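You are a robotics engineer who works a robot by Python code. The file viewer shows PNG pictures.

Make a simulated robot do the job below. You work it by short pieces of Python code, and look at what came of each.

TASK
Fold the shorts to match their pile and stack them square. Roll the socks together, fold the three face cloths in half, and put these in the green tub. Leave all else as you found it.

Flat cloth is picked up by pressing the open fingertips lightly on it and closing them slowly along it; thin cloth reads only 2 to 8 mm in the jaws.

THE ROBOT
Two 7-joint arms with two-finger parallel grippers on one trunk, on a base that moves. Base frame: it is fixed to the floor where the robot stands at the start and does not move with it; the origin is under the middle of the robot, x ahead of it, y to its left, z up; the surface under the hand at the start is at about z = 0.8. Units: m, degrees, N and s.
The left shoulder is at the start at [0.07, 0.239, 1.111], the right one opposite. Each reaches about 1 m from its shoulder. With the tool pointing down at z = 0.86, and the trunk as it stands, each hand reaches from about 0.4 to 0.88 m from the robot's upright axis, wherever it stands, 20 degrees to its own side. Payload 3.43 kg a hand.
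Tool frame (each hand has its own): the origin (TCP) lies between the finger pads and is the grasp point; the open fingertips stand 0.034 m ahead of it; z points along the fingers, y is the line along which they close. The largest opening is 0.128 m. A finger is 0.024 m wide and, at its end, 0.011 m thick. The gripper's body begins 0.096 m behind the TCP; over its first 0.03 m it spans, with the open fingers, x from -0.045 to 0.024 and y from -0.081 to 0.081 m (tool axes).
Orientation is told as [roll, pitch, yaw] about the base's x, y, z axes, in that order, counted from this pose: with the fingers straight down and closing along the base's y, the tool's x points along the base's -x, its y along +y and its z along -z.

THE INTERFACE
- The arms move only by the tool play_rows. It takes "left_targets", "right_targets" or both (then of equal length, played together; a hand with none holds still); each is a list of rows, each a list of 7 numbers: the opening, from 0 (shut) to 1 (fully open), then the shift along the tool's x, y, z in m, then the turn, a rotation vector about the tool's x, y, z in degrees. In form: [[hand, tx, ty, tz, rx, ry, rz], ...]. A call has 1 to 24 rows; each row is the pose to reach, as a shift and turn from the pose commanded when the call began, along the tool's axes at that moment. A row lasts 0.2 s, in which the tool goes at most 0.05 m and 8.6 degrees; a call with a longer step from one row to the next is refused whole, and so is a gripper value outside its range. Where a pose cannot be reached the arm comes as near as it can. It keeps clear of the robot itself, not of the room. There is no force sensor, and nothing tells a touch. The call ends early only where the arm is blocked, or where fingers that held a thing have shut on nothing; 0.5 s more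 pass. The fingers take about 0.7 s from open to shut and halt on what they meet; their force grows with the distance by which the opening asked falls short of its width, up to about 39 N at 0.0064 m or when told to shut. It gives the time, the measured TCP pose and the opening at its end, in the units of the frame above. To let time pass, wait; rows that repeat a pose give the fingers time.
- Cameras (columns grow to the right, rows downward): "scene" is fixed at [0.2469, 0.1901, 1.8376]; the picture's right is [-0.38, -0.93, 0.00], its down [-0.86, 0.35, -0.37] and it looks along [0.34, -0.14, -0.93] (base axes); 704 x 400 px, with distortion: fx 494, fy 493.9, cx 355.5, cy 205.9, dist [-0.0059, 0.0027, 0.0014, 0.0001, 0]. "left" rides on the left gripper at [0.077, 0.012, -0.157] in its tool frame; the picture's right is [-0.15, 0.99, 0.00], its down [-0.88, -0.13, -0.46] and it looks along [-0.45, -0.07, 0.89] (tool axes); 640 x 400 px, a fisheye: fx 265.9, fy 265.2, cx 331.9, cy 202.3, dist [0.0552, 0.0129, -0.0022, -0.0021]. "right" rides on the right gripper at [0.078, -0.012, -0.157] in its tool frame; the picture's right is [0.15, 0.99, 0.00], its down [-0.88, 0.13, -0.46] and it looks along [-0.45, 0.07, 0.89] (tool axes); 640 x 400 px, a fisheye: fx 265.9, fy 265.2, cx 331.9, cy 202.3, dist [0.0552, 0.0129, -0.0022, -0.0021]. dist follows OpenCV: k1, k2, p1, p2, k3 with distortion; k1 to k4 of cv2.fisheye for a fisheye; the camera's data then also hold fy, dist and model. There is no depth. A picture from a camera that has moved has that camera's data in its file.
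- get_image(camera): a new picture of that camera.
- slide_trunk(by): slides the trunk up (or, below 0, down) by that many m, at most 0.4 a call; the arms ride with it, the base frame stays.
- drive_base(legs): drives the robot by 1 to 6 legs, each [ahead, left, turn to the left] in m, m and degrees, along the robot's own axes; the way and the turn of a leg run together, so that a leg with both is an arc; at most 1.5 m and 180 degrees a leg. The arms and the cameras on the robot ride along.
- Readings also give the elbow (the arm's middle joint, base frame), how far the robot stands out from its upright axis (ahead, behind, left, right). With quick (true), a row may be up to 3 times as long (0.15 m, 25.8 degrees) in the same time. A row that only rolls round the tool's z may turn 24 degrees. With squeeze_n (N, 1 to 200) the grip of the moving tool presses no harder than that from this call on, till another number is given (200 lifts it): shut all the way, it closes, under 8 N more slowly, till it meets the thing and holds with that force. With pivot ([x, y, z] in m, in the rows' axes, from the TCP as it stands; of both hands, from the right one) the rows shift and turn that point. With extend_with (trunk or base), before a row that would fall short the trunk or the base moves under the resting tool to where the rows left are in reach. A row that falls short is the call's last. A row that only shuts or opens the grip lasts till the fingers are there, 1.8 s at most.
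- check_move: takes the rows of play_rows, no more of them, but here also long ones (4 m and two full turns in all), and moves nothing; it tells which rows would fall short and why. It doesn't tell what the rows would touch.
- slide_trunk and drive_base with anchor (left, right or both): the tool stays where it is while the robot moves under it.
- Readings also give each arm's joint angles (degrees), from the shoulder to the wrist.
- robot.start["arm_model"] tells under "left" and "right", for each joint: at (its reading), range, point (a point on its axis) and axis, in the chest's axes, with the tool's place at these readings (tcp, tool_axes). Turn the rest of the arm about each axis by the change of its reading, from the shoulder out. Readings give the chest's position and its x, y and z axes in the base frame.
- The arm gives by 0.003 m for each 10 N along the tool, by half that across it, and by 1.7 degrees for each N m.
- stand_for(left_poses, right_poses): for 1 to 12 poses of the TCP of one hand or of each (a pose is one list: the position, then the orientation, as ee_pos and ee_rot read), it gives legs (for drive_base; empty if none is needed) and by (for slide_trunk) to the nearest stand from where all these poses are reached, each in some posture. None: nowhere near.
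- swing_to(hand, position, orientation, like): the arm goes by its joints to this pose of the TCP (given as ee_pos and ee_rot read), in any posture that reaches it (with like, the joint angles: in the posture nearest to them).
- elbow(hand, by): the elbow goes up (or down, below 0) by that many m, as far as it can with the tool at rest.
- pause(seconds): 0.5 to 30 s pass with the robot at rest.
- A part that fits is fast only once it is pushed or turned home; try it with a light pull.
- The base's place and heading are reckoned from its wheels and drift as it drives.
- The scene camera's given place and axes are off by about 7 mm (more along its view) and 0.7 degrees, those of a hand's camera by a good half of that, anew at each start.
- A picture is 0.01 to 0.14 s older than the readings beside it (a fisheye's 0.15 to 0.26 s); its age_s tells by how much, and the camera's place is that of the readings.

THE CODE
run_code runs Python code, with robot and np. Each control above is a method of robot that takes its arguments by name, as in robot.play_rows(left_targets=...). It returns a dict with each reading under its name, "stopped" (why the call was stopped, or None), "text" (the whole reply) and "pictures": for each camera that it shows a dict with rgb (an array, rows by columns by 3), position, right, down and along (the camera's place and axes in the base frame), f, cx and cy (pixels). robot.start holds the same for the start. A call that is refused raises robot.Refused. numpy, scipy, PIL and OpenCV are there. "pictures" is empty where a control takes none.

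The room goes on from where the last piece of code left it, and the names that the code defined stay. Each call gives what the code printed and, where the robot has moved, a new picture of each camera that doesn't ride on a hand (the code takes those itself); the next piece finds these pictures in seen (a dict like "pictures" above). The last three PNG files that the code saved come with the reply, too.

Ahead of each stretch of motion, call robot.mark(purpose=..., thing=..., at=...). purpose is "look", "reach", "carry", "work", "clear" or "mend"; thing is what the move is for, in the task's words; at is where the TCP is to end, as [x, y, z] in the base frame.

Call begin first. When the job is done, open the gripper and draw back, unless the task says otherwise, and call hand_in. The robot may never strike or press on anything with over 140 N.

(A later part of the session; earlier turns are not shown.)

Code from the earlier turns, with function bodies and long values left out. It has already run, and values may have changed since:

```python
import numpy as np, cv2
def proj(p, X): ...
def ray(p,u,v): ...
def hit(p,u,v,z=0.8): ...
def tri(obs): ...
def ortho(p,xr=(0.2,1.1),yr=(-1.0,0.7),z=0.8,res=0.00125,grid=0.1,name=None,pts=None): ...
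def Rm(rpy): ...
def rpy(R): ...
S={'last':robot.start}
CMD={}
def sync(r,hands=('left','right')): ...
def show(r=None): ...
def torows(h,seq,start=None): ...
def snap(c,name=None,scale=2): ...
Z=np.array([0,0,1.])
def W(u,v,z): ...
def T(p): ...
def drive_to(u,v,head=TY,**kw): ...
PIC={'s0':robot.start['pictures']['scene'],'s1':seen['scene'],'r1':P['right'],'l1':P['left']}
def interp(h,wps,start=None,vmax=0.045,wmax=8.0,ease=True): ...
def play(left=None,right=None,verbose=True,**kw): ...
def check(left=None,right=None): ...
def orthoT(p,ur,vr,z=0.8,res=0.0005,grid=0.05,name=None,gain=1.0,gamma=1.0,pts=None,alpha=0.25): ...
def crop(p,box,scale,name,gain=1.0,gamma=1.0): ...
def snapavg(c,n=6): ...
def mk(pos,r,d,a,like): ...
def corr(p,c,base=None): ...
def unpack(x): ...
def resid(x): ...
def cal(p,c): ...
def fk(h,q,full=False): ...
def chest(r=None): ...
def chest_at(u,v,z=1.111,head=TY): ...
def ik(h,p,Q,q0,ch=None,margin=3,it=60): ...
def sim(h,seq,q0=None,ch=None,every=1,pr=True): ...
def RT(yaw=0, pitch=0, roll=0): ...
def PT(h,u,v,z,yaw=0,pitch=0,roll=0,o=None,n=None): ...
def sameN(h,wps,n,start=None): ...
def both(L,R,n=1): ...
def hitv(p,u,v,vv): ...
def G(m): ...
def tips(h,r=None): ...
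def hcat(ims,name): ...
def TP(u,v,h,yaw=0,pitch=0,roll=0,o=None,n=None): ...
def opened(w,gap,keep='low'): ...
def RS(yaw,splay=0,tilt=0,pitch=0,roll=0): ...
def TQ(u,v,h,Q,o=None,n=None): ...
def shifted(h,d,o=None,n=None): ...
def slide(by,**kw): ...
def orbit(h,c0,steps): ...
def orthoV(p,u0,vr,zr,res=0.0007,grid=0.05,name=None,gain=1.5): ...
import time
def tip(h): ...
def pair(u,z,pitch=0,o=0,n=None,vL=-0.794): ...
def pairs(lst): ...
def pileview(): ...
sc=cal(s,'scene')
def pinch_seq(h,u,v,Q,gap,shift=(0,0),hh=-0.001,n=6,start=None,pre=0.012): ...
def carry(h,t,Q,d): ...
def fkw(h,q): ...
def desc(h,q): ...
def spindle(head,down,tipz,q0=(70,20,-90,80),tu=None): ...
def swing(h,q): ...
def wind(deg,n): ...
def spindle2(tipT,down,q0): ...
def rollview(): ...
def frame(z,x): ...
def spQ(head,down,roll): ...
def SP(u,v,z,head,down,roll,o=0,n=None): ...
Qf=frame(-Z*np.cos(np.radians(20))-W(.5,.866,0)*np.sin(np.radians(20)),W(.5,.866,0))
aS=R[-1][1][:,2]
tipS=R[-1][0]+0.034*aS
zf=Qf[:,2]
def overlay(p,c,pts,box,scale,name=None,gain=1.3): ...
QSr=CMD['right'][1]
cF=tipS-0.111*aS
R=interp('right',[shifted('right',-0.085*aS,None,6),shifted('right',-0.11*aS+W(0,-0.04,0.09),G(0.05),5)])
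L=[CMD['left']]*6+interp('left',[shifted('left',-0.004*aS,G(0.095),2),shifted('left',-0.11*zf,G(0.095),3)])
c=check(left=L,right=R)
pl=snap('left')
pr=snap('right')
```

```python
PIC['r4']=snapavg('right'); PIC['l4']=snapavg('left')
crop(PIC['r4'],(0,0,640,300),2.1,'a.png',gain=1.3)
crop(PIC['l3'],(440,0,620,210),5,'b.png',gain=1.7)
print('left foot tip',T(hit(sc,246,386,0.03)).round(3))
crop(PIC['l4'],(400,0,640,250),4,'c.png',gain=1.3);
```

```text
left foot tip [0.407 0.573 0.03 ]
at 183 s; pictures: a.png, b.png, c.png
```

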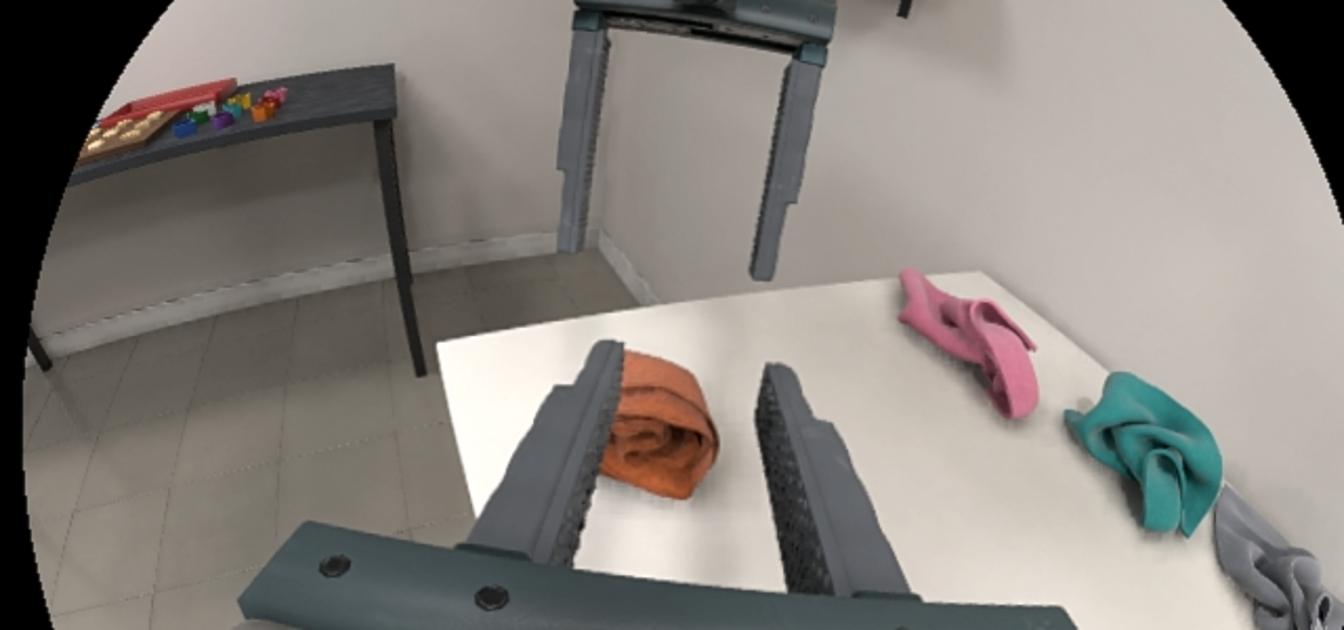

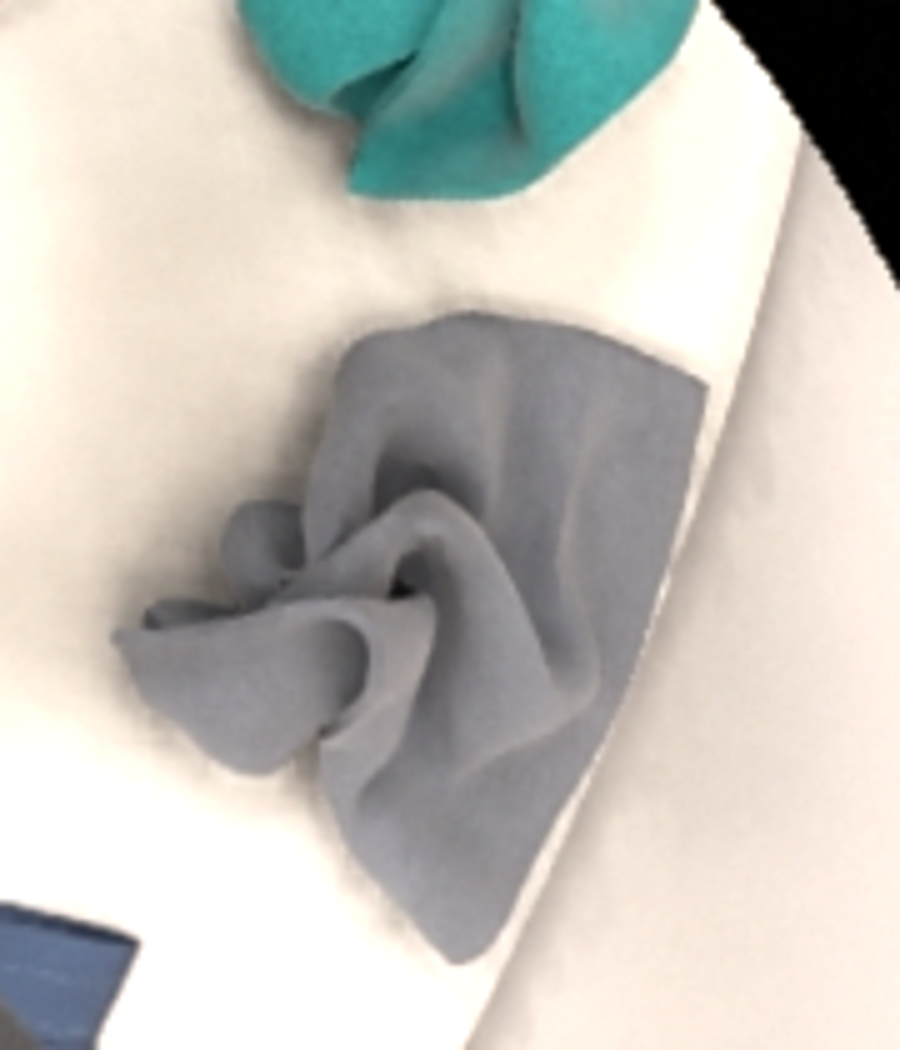

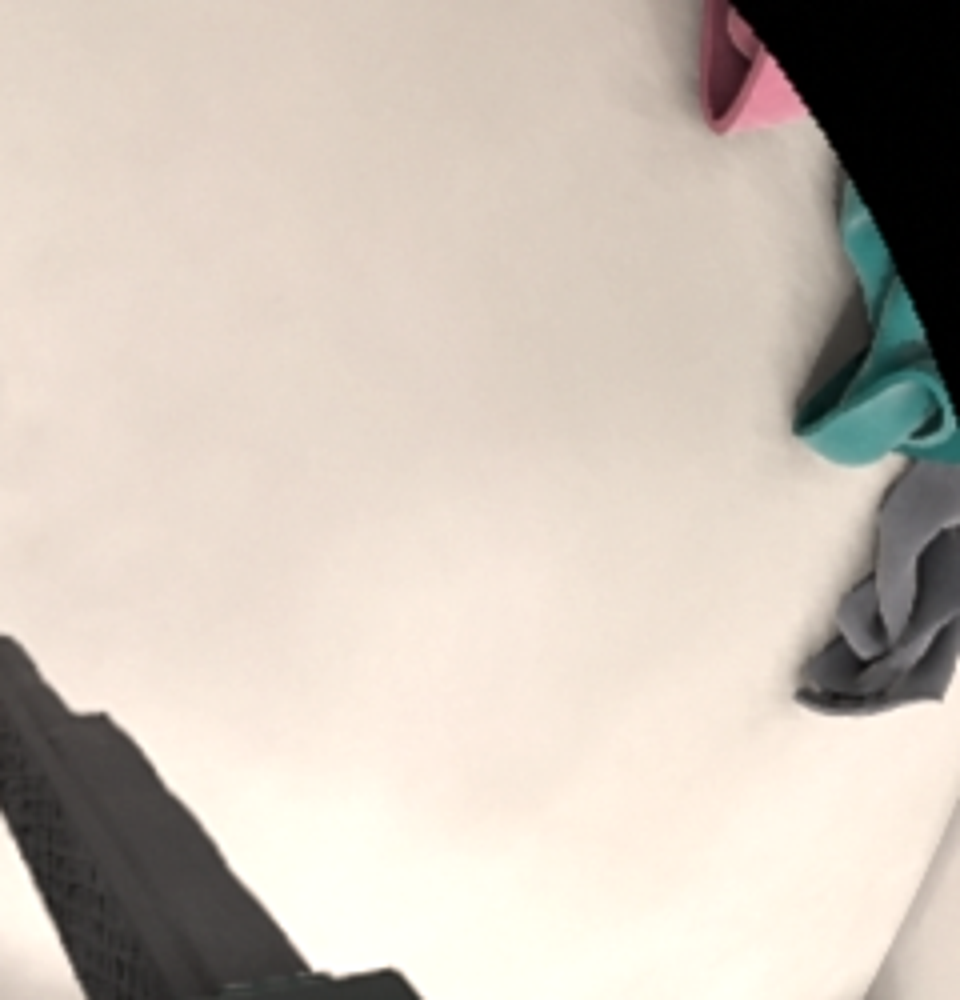

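```python
qc=np.array(S['last']['right_joint angles'])
qR,e,a=ik('right',W(0.66,0.10,1.13),RT(0,20),[95,30,-105,100,100,-70,75]); print(qR.round(0),e,a)
for s in np.linspace(0,1,6): print(desc('right',qc+(qR-qc)*s))
ch=chest_at(0.18,0.075,1.25)
for h,v,q0 in(('left',0.17,S['last']['left_joint angles']),('right',-0.02,qR)):
    w=TQ(1.04,v,0,RT(0,20)); 
    if h=='left': q0=[90,20,-100,70,100,-70,50]
    print(h,ik(h,w[0],w[1],q0,ch))
```

```text
[ 93.  38. -98. 110.  70. -77.  76.] 3.1401849173675503e-16 1.0190338192790126e-14
{'tip': array([0.436, 0.359, 0.964]), 'head': np.float64(59.7), 'down': np.float64(16.1), 'roll': np.float64(-0.6), 'elb': array([ 0.37, -0.18,  1.13])}
{'tip': array([0.429, 0.394, 1.029]), 'head': np.float64(79.1), 'down': np.float64(9.5), 'roll': np.float64(-20.2), 'elb': array([ 0.4 , -0.19,  1.18])}
{'tip': array([0.422, 0.382, 1.039]), 'head': np.float64(95.3), 'down': np.float64(18.4), 'roll': np.float64(-42.3), 'elb': array([ 0.43, -0.19,  1.23])}
{'tip': array([0.463, 0.325, 1.017]), 'head': np.float64(101.3), 'down': np.float64(39.4), 'roll': np.float64(-62.8), 'elb': array([ 0.44, -0.2 ,  1.29])}
{'tip': array([0.559, 0.227, 1.022]), 'head': np.float64(84.9), 'down': np.float64(64.6), 'roll': np.float64(-92.7), 'elb': array([ 0.45, -0.2 ,  1.34])}
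{'tip': array([0.672, 0.1  , 1.098]), 'head': np.float64(-0.0), 'down': np.float64(70.0), 'roll': np.float64(180.0), 'elb': array([ 0.45, -0.21,  1.39])}
left (array([ 74.85882491,   7.11545246, -92.13735723,  41.76115463,
        69.72309886, -60.52653577,  40.70291043]), np.float64(3.6506759942727966e-16), np.float64(6.075841668223445e-15))
right (array([ 73.88272446,   6.95033545, -89.02913395,  41.62006125,
        66.9670594 , -61.8042835 ,  40.2208287 ]), np.float64(3.8283582482295026e-16), np.float64(3.205937356148092e-14))
at 183 s; pictures: none, as the robot has not moved
```

```python
Rw=[]
for s in np.linspace(0.25,1,4):
    p,Q,_,_=fkw('right',qc+(qR-qc)*s); Rw.append((W(0.436+0.224*s,0.33-0.20*s,0.975+0.175*s),Q,G(0.05)))
mv=both([(W(0.58,0.49,1.08),RT(-80,0),G(0.07)),(W(0.70,0.40,1.15),RT(0,20),G(0.05))],Rw); print(len(mv['left']))
c=check(**mv)
robot.mark(purpose='reach',thing='grey face cloth',at=list(W(1.03,0.17,0.835)))
if 'every row' in c['text']:
    r=play(**mv)
    if not r['bad']:
        r=drive_to(0.17,0.075); print(T(np.r_[r['robot x, y, heading'][:2],0]),r['robot x, y, heading'],r['stopped'])
        r=slide(-0.13); show(r)
pl=snap('left'); pr=snap('right'); hcat([pl['rgb'],pr['rgb']],'a.png')
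```

```text
21
right hand would fall short: row 13, 14, 15, 16, 17, 18, 19, 20, 21 (row 13: joint 3, 7 at its end (1 is at the shoulder); short by 0.015 m and 6.0 degrees; another posture of the arm reaches the last pose; with extend_with the robot looks for a place from which the rows are in reach)
at 183 s; pictures: scene, a.png
```

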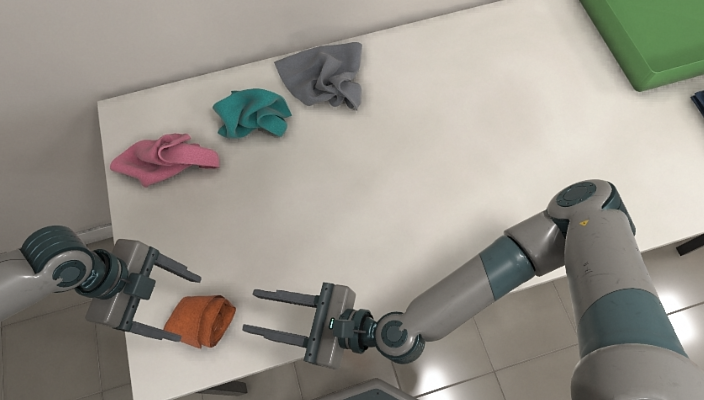

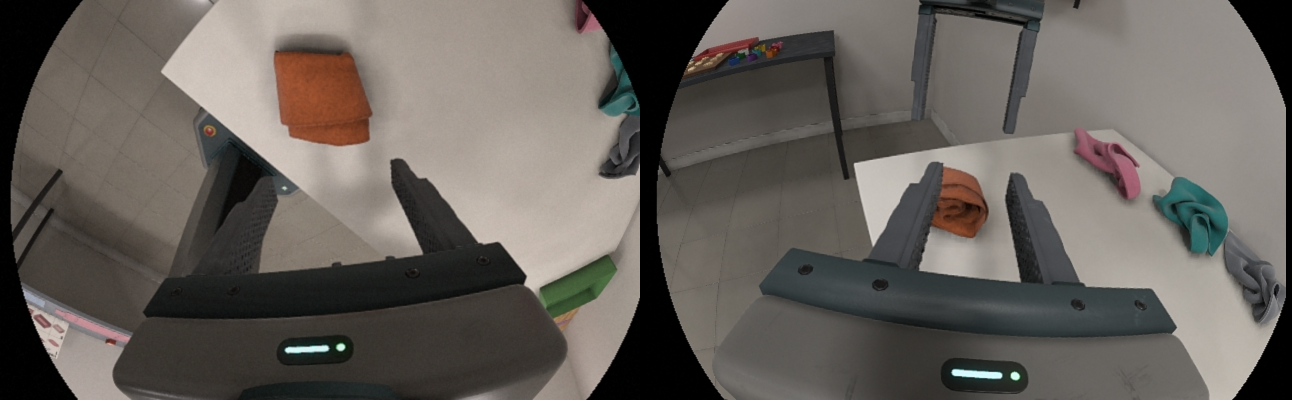

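```python
L=sameN('left',[(W(0.58,0.49,1.08),RT(-80,0),G(0.07)),(W(0.70,0.40,1.15),RT(0,20),G(0.05))],1)
robot.mark(purpose='reach',thing='grey face cloth',at=list(W(1.03,0.17,0.835)))
r=play(left=L)
r=swing('right',qR)
r=drive_to(0.17,0.075); print(T(np.r_[r['robot x, y, heading'][:2],0]),r['robot x, y, heading'],r['stopped'])
r=slide(-0.13); show(r)
pl=snap('left'); pr=snap('right'); hcat([pl['rgb'],pr['rgb']],'a.png')
```

```text
t 187.2 stopped: None base [0.0412, 0.2631, -4.7] chest z 1.3793
  left [0.7329, 0.335, 1.1501] [-0.2, -20.1, -5.0] open 0.0518 q [95.4, 31.4, -98.6, 101.8, 73.9, -76.8, 73.1] elb [0.527, 0.657, 1.411]
  right [0.4503, 0.2914, 0.9714] [1.1, 73.7, -124.3] open 0.05 q [50.8, 33.3, -113.0, 125.2, 137.4, 44.5, 89.9] elb [0.354, -0.216, 1.133]
t 191.9 stopped: None base [0.0412, 0.2631, -4.7] chest z 1.3815
  left [0.7329, 0.3346, 1.1499] [-0.2, -20.1, -5.1] open 0.0518 q [95.3, 31.5, -98.6, 102.0, 73.7, -76.7, 73.2] elb [0.527, 0.658, 1.412]
  right [0.6665, 0.039, 1.1265] [0.0, -19.9, -5.0] open 0.05 q [90.8, 38.3, -95.9, 111.2, 68.9, -79.2, 75.8] elb [0.425, -0.252, 1.383]
[0.16526569 0.0751879  0.        ] [0.1714, 0.0599, -5.1] None
t 196.6 stopped: None base [0.1714, 0.06, -5.1] chest z 1.2538
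  left [0.8665, 0.1227, 1.0204] [-0.2, -20.1, -5.6] open 0.0518 q [94.9, 31.4, -98.4, 101.9, 73.4, -76.7, 73.2] elb [0.665, 0.448, 1.282]
  right [0.798, -0.1718, 0.9978] [0.0, -20.0, -5.5] open 0.05 q [90.4, 38.3, -95.6, 111.0, 68.7, -79.3, 75.6] elb [0.553, -0.46, 1.253]
at 197 s; pictures: scene, a.png
```

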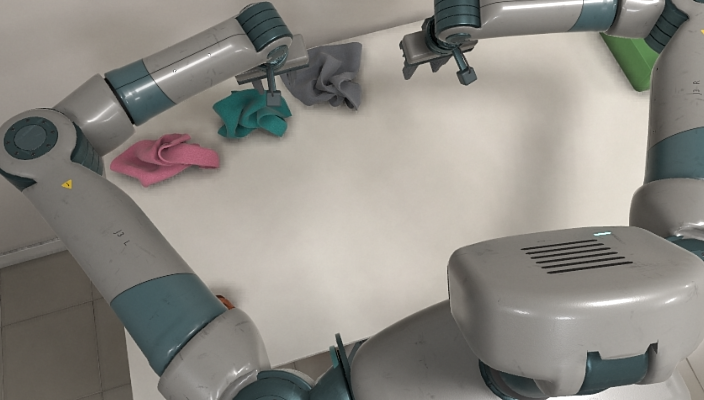

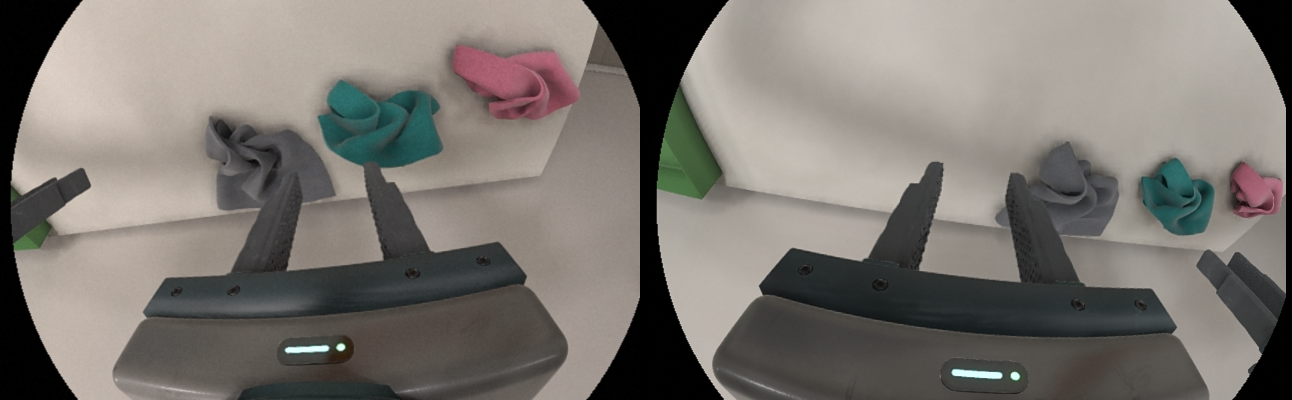

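```python
PIC['l5']=snapavg('left'); PIC['r5']=snapavg('right')
crop(PIC['l5'],(300,30,600,190),4.6,'c.png',gain=1.4)
Qg=RT(0,20)
mv=both([TQ(1.015,0.185,0.075,Qg,G(0.06))],[TQ(1.0,-0.045,0.075,Qg,G(0.07))])
c=check(**mv)
robot.mark(purpose='reach',thing='grey face cloth',at=list(W(1.03,0.17,0.835)))
if 'every row' in c['text']: r=play(**mv)
pl=snapavg('left',4); pr=snapavg('right',4); PIC['l6']=pl; PIC['r6']=pr
hcat([crop(pl,(80,0,420,260),2,None,gain=1.6),crop(pr,(240,0,580,260),2,None,gain=1.6)],'a.png')
a=orthoT(cal(pl,'left'),(0.85,1.12),(-0.08,0.26),z=0.803,res=0.0005,grid=0.02,gain=1.6,alpha=0.15)
b=orthoT(cal(pr,'right'),(0.85,1.12),(-0.1,0.22),z=0.803,res=0.0005,grid=0.02,gain=1.6,alpha=0.15)
hcat([a,b],'b.png')
```

```text
every row is in reach
t 198.9 stopped: None base [0.1713, 0.06, -5.1] chest z 1.2512
  left [1.0165, 0.094, 0.9089] [0.1, -19.8, -5.2] open 0.0608 q [83.7, 15.3, -97.8, 58.9, 74.3, -64.9, 49.1] elb [0.691, 0.331, 1.201]
  right [0.98, -0.1342, 0.9078] [0.0, -19.9, -5.0] open 0.0702 q [82.6, 17.3, -95.6, 63.8, 71.1, -66.6, 51.4] elb [0.625, -0.323, 1.194]
at 199 s; pictures: scene, c.png, a.png, b.png
```

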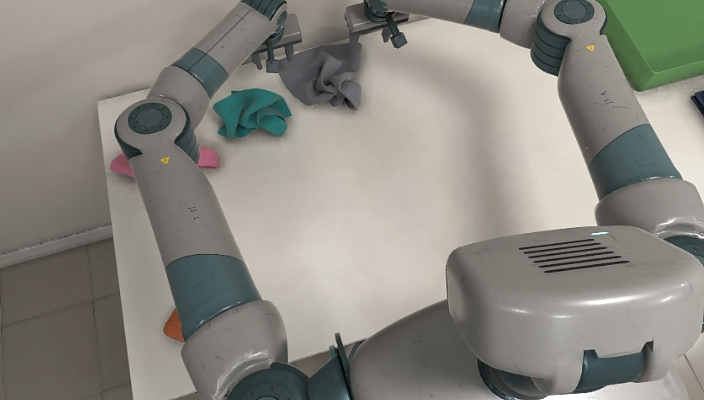

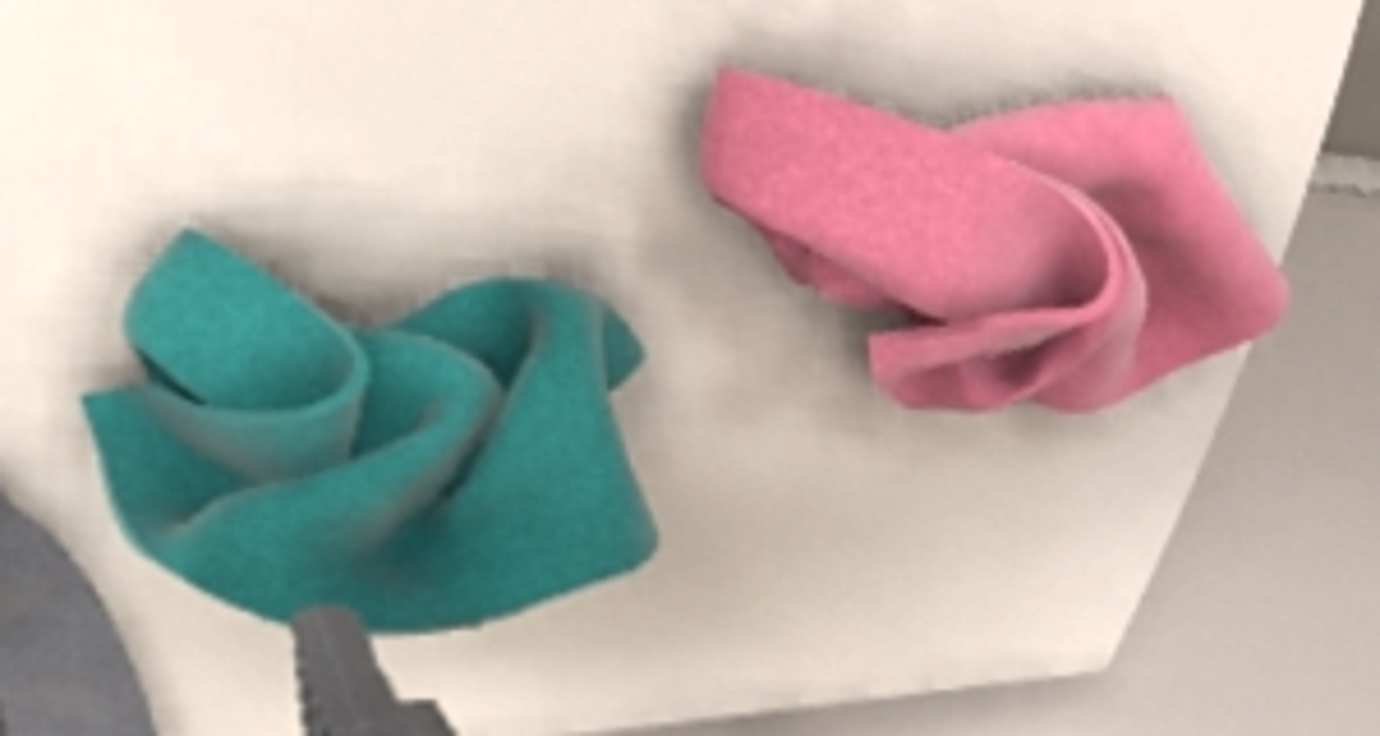

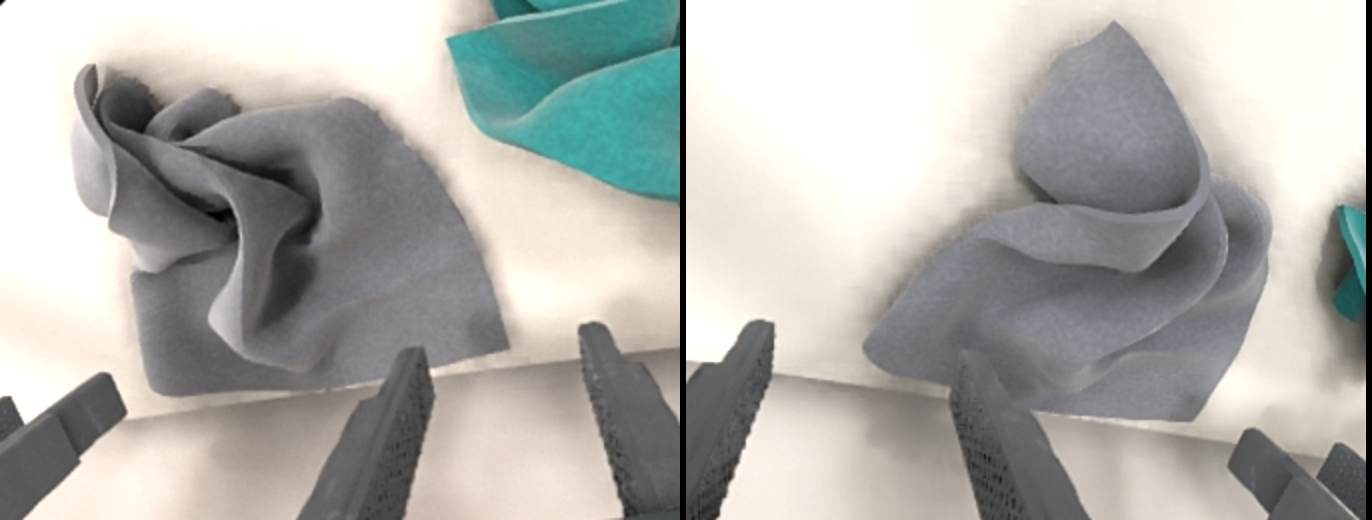

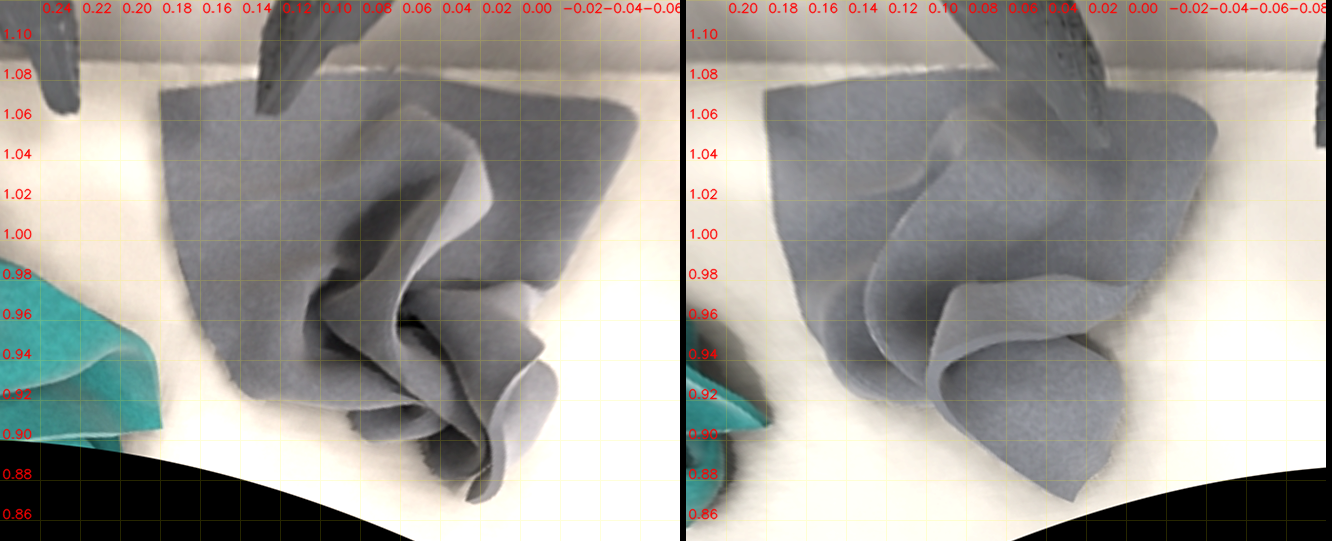

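```python
Qp=RT(0,20,-4)
L=interp('left',[TQ(1.056,0.162,0.03,Qp,G(0.044),3)]); L+=pinch_seq('left',1.058,0.161,Qp,0.044,(0,-0.014),hh=0.001,start=L[-1])
R=interp('right',[TQ(0.90,-0.14,0.14,Qg,G(0.06),8)])
c=check(left=L,right=R)
robot.mark(purpose='reach',thing='grey face cloth',at=list(L[-1][0]))
if 'every row' in c['text']: r=play(left=L,right=R); print(CMD['left'][0])
pl=snap('left'); crop(pl,(160,40,500,260),3,'a.png',gain=1.6);
```

```text
every row is in reach
t 202.3 stopped: None base [0.1714, 0.06, -5.1] chest z 1.2507
  left [1.0597, 0.0544, 0.8383] [-4.0, -20.2, -5.0] open 0.0083 q [75.6, -0.7, -91.0, 22.7, 79.6, -56.3, 26.1] elb [0.676, 0.212, 1.144]
  right [0.8715, -0.2208, 0.9726] [0.4, -19.9, -5.2] open 0.0598 q [88.0, 37.8, -95.2, 95.2, 70.4, -73.0, 60.8] elb [0.555, -0.458, 1.236]
[1.05563102 0.05391907 0.83487172]
at 202 s; pictures: scene, a.png
```

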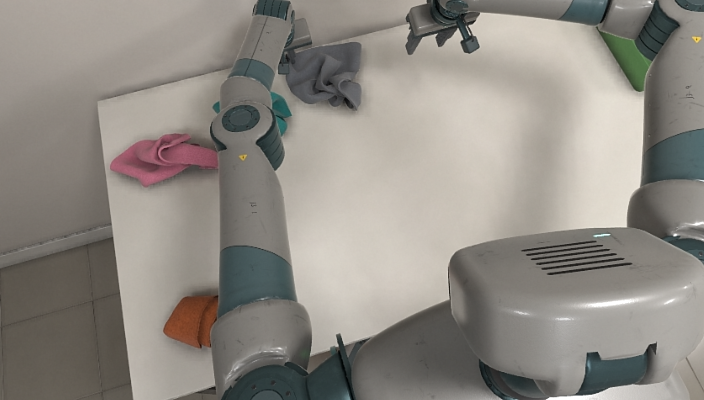

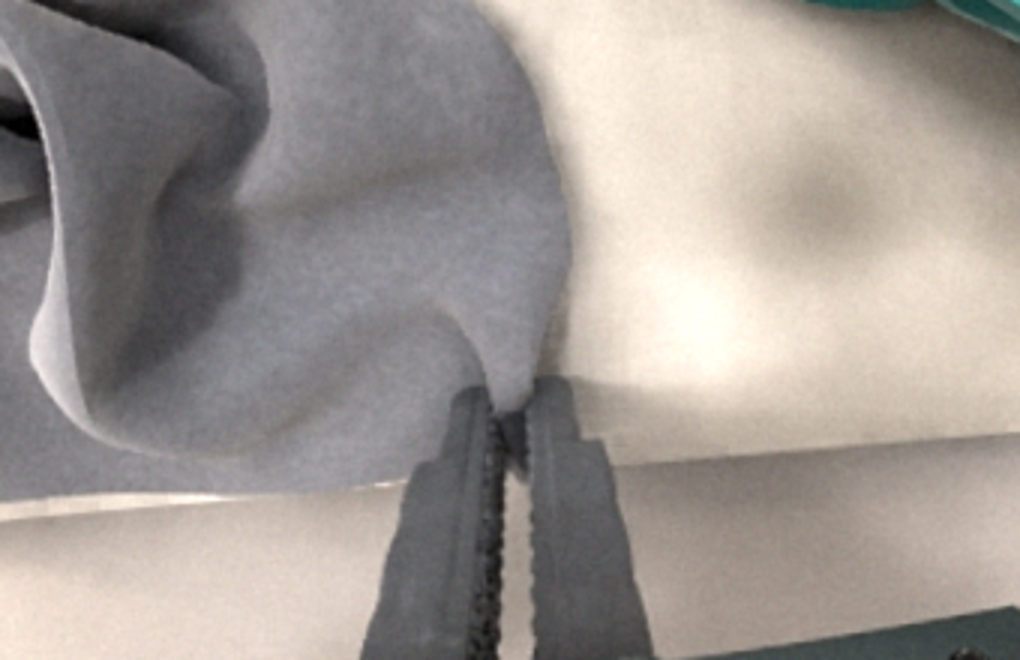

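```python
Lw=[TQ(1.02,0.125,0.10,RT(0,20),0),TQ(0.88,0.08,0.32,RT(0,15),0),TQ(0.74,0.10,0.44,RT(0,8),0)]
Rw=[TQ(0.72,-0.13,0.19,RT(90,0,45),G(0.06))]
mv=both(Lw,Rw,18); c=check(**mv)
robot.mark(purpose='work',thing='grey face cloth',at=list(Lw[-1][0]))
if 'every row' in c['text']: r=play(**mv)
time.sleep(1.5)
pl=snap('left','left.png'); pr=snap('right','right.png'); ps=snap('scene'); crop(ps,(200,0,460,200),4.5,'a.png',gain=1.4);
```

```text
every row is in reach
t 207.1 stopped: None base [0.1714, 0.06, -5.1] chest z 1.2513
  left [0.7421, 0.0339, 1.2758] [0.0, -8.0, -5.1] open 0.0079 q [114.8, 19.2, -83.1, 95.6, 107.0, -100.3, 79.3] elb [0.651, 0.363, 1.429]
  right [0.7034, -0.2189, 1.0147] [0.1, -45.2, 84.5] open 0.0598 q [77.1, 63.0, -83.5, 108.3, 119.2, -57.4, -56.7] elb [0.404, -0.574, 1.205]
at 210 s; pictures: scene, left.png, right.png, a.png
```

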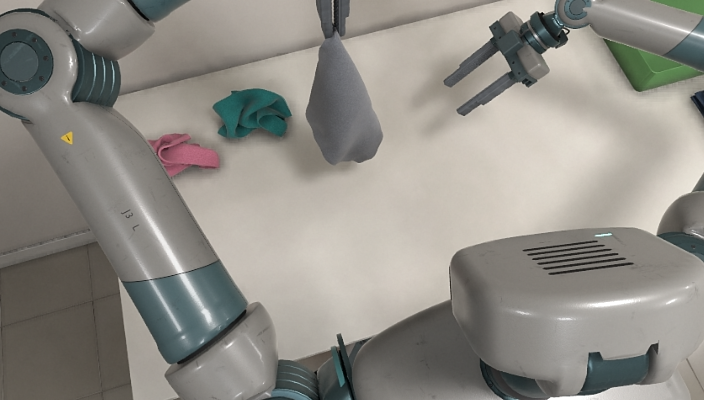

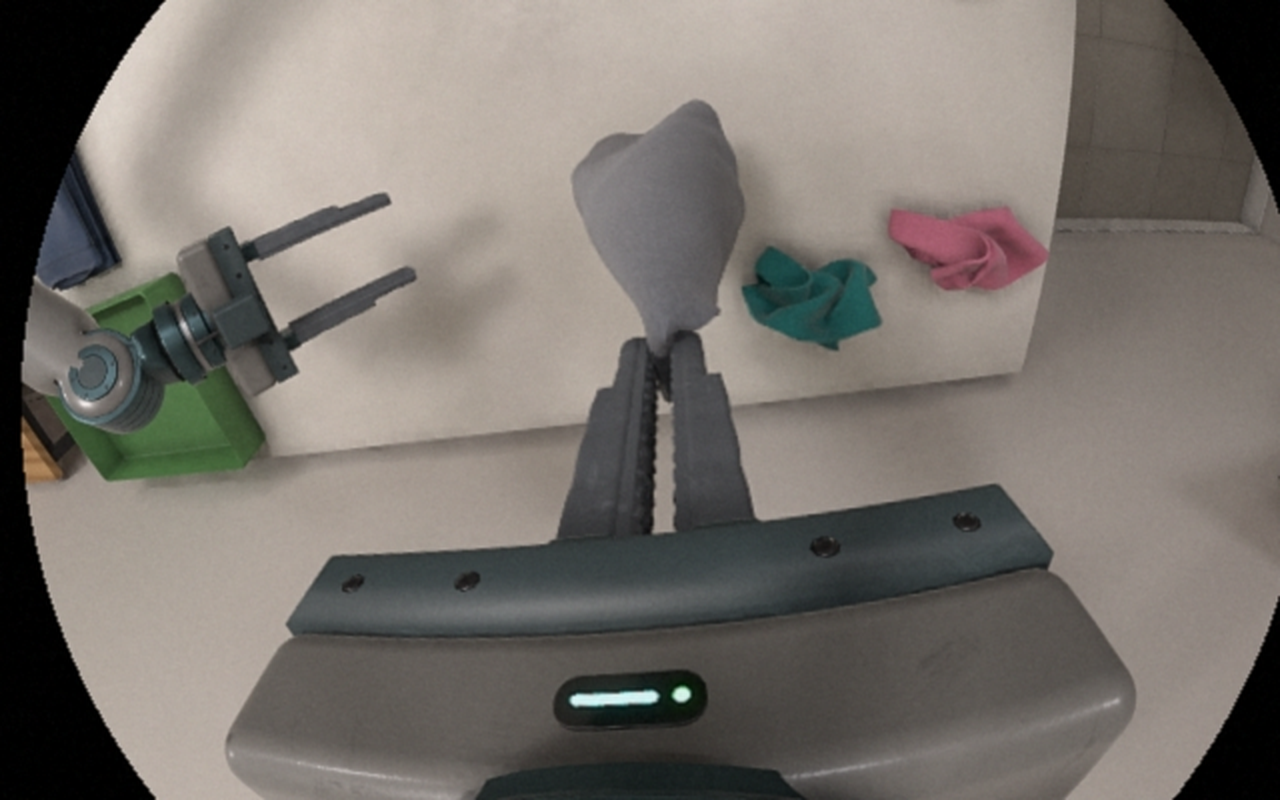

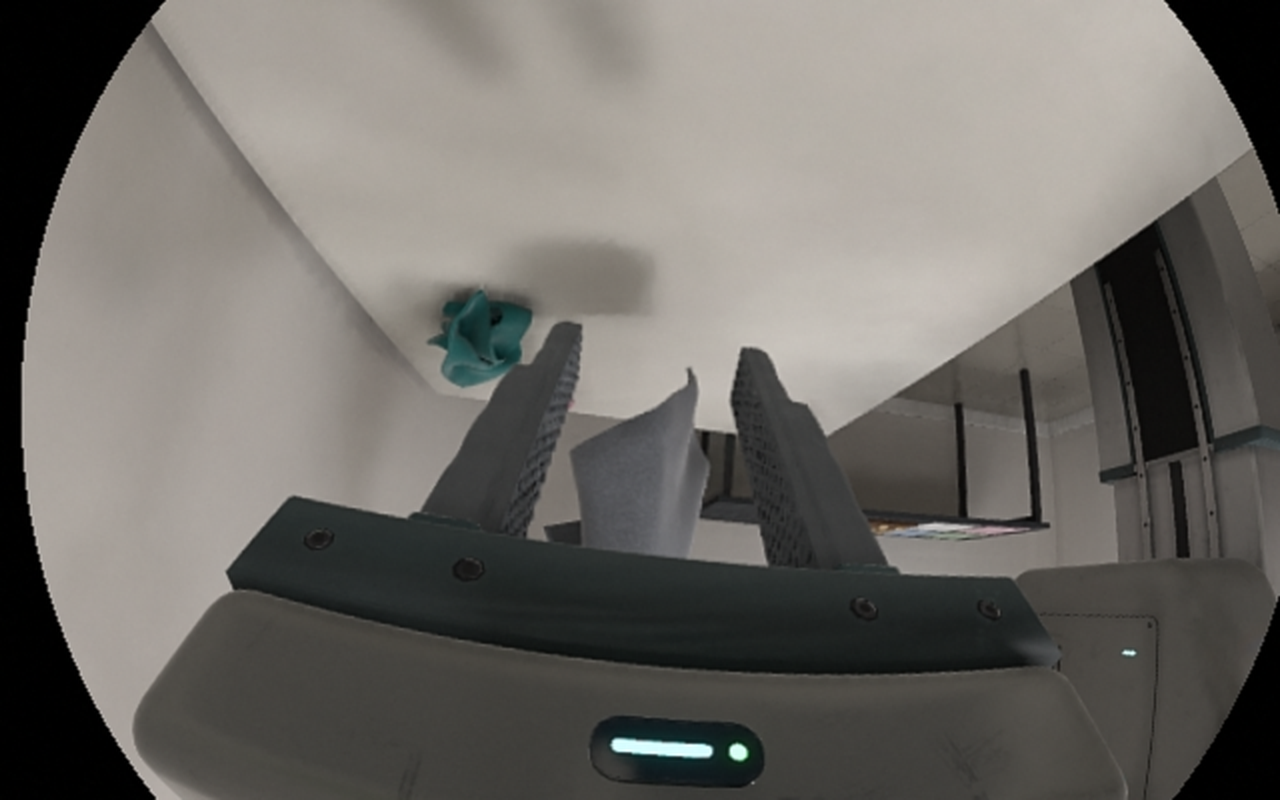

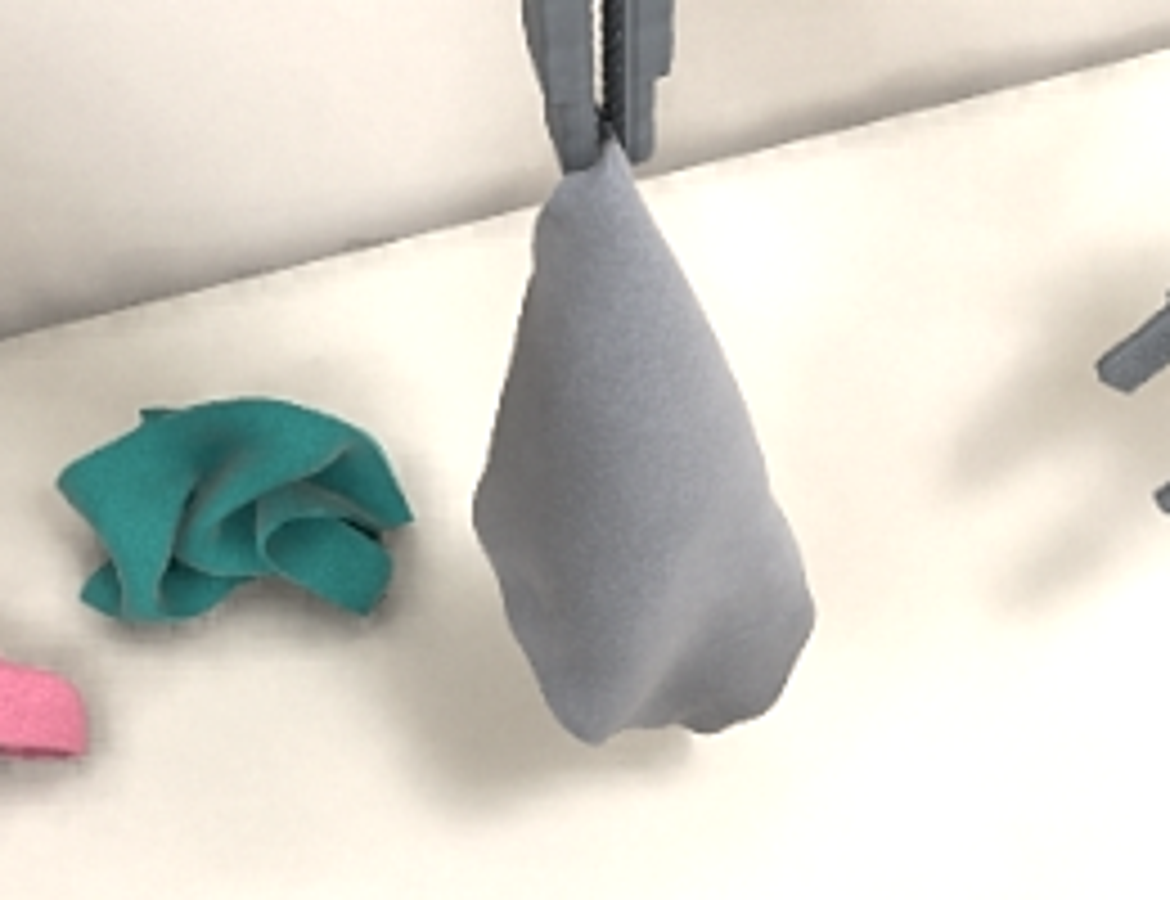

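```python
L=interp('left',[TQ(0.74,0.11,0.44,RT(-95,5),0,13)])
robot.mark(purpose='work',thing='grey face cloth',at=list(L[-1][0]))
r=play(left=L)
time.sleep(3)
def three(sbox=(250,20,450,200)):
    global pl,pr,ps
    pl=snap('left'); pr=snap('right'); ps=snap('scene')
    crop(pl,(180,40,480,260),4,'left.png',gain=1.4); crop(pr,(180,80,480,300),4,'right.png',gain=1.9); crop(ps,sbox,5,'a.png',gain=1.4)
three()
```

```text
t 213.0 stopped: None base [0.1714, 0.06, -5.1] chest z 1.2521
  left [0.7445, 0.0435, 1.2758] [4.8, 0.4, -100.1] open 0.0061 q [114.6, 19.8, -83.8, 93.6, 109.6, -101.2, -18.0] elb [0.651, 0.368, 1.428]
  right [0.7034, -0.2188, 1.0147] [0.1, -45.2, 84.5] open 0.0598 q [77.0, 63.0, -83.6, 108.3, 119.1, -57.3, -56.8] elb [0.404, -0.574, 1.206]
at 216 s; pictures: scene, left.png, right.png, a.png
```

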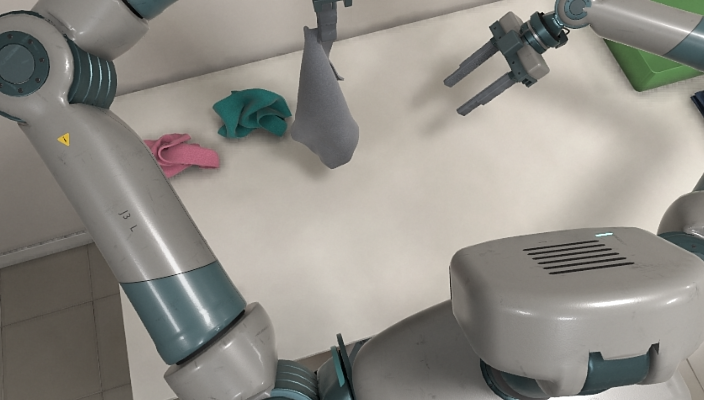

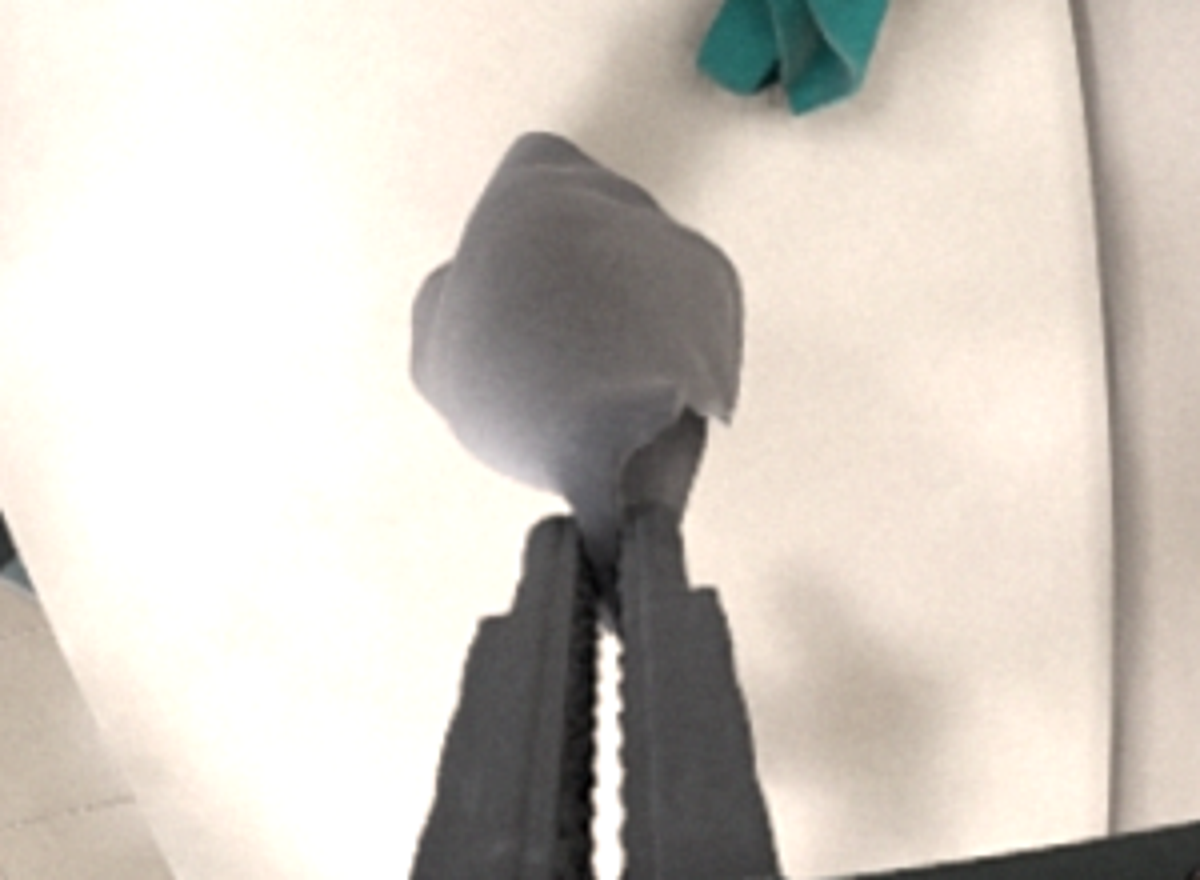

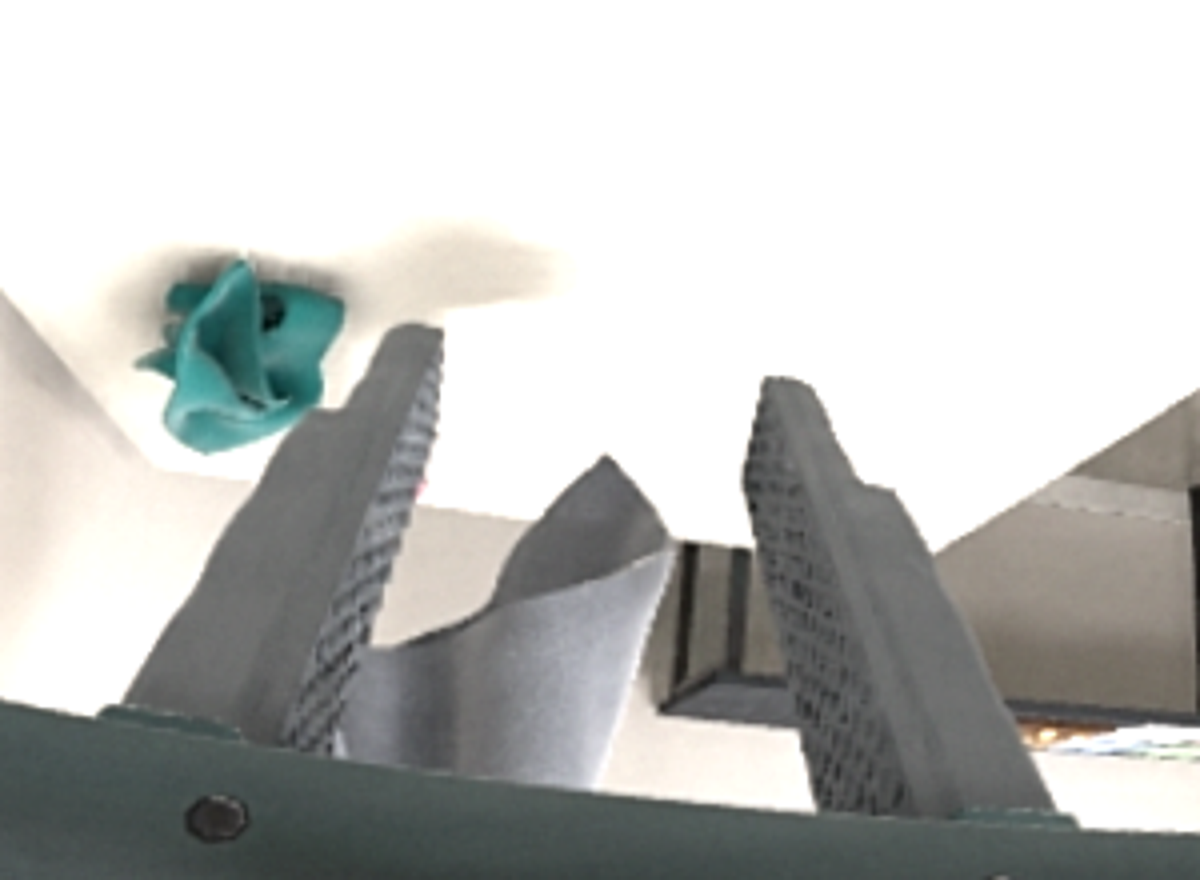

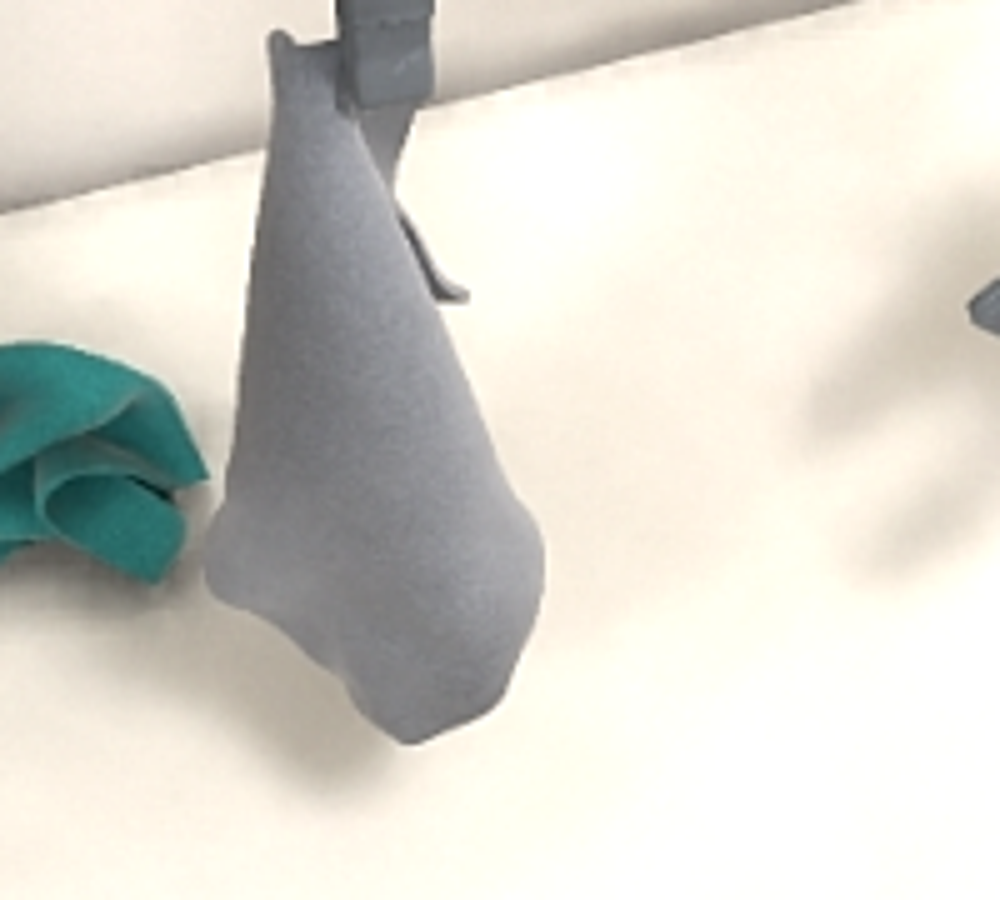

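```python
cl,cr,cs=cal(pl,'left'),cal(pr,'right'),cal(ps,'scene')
X,e=tri([(cl,362.2,145.3),(cs,343.2,79)]); print('corner',T(X).round(3),e,'from tips',np.linalg.norm(X-tip('left')).round(3),'in right',proj(cr,X))
X2,e=tri([(cr,331,193.5),(cs,332,168)]); print('low',T(X2).round(3),e,np.linalg.norm(X2-tip('left')).round(3))
print(T(tip('left')))
crop(pr,(220,190,380,290),8,'right.png',gain=2.2); crop(ps,(290,10,370,110),9,'a.png',gain=1.5); crop(pl,(300,100,400,200),9,'left.png',gain=1.6);
```

```text
corner [0.789 0.075 1.046] [0.0010344022468027152, 0.0010344022468027434] from tips 0.205 in right [267.1294199  262.75452734]
low [0.696 0.137 0.9  ] [0.00882835935217556, 0.008828359352175512] 0.345
[0.74  0.11  1.242]
at 216 s; pictures: right.png, a.png, left.png
```

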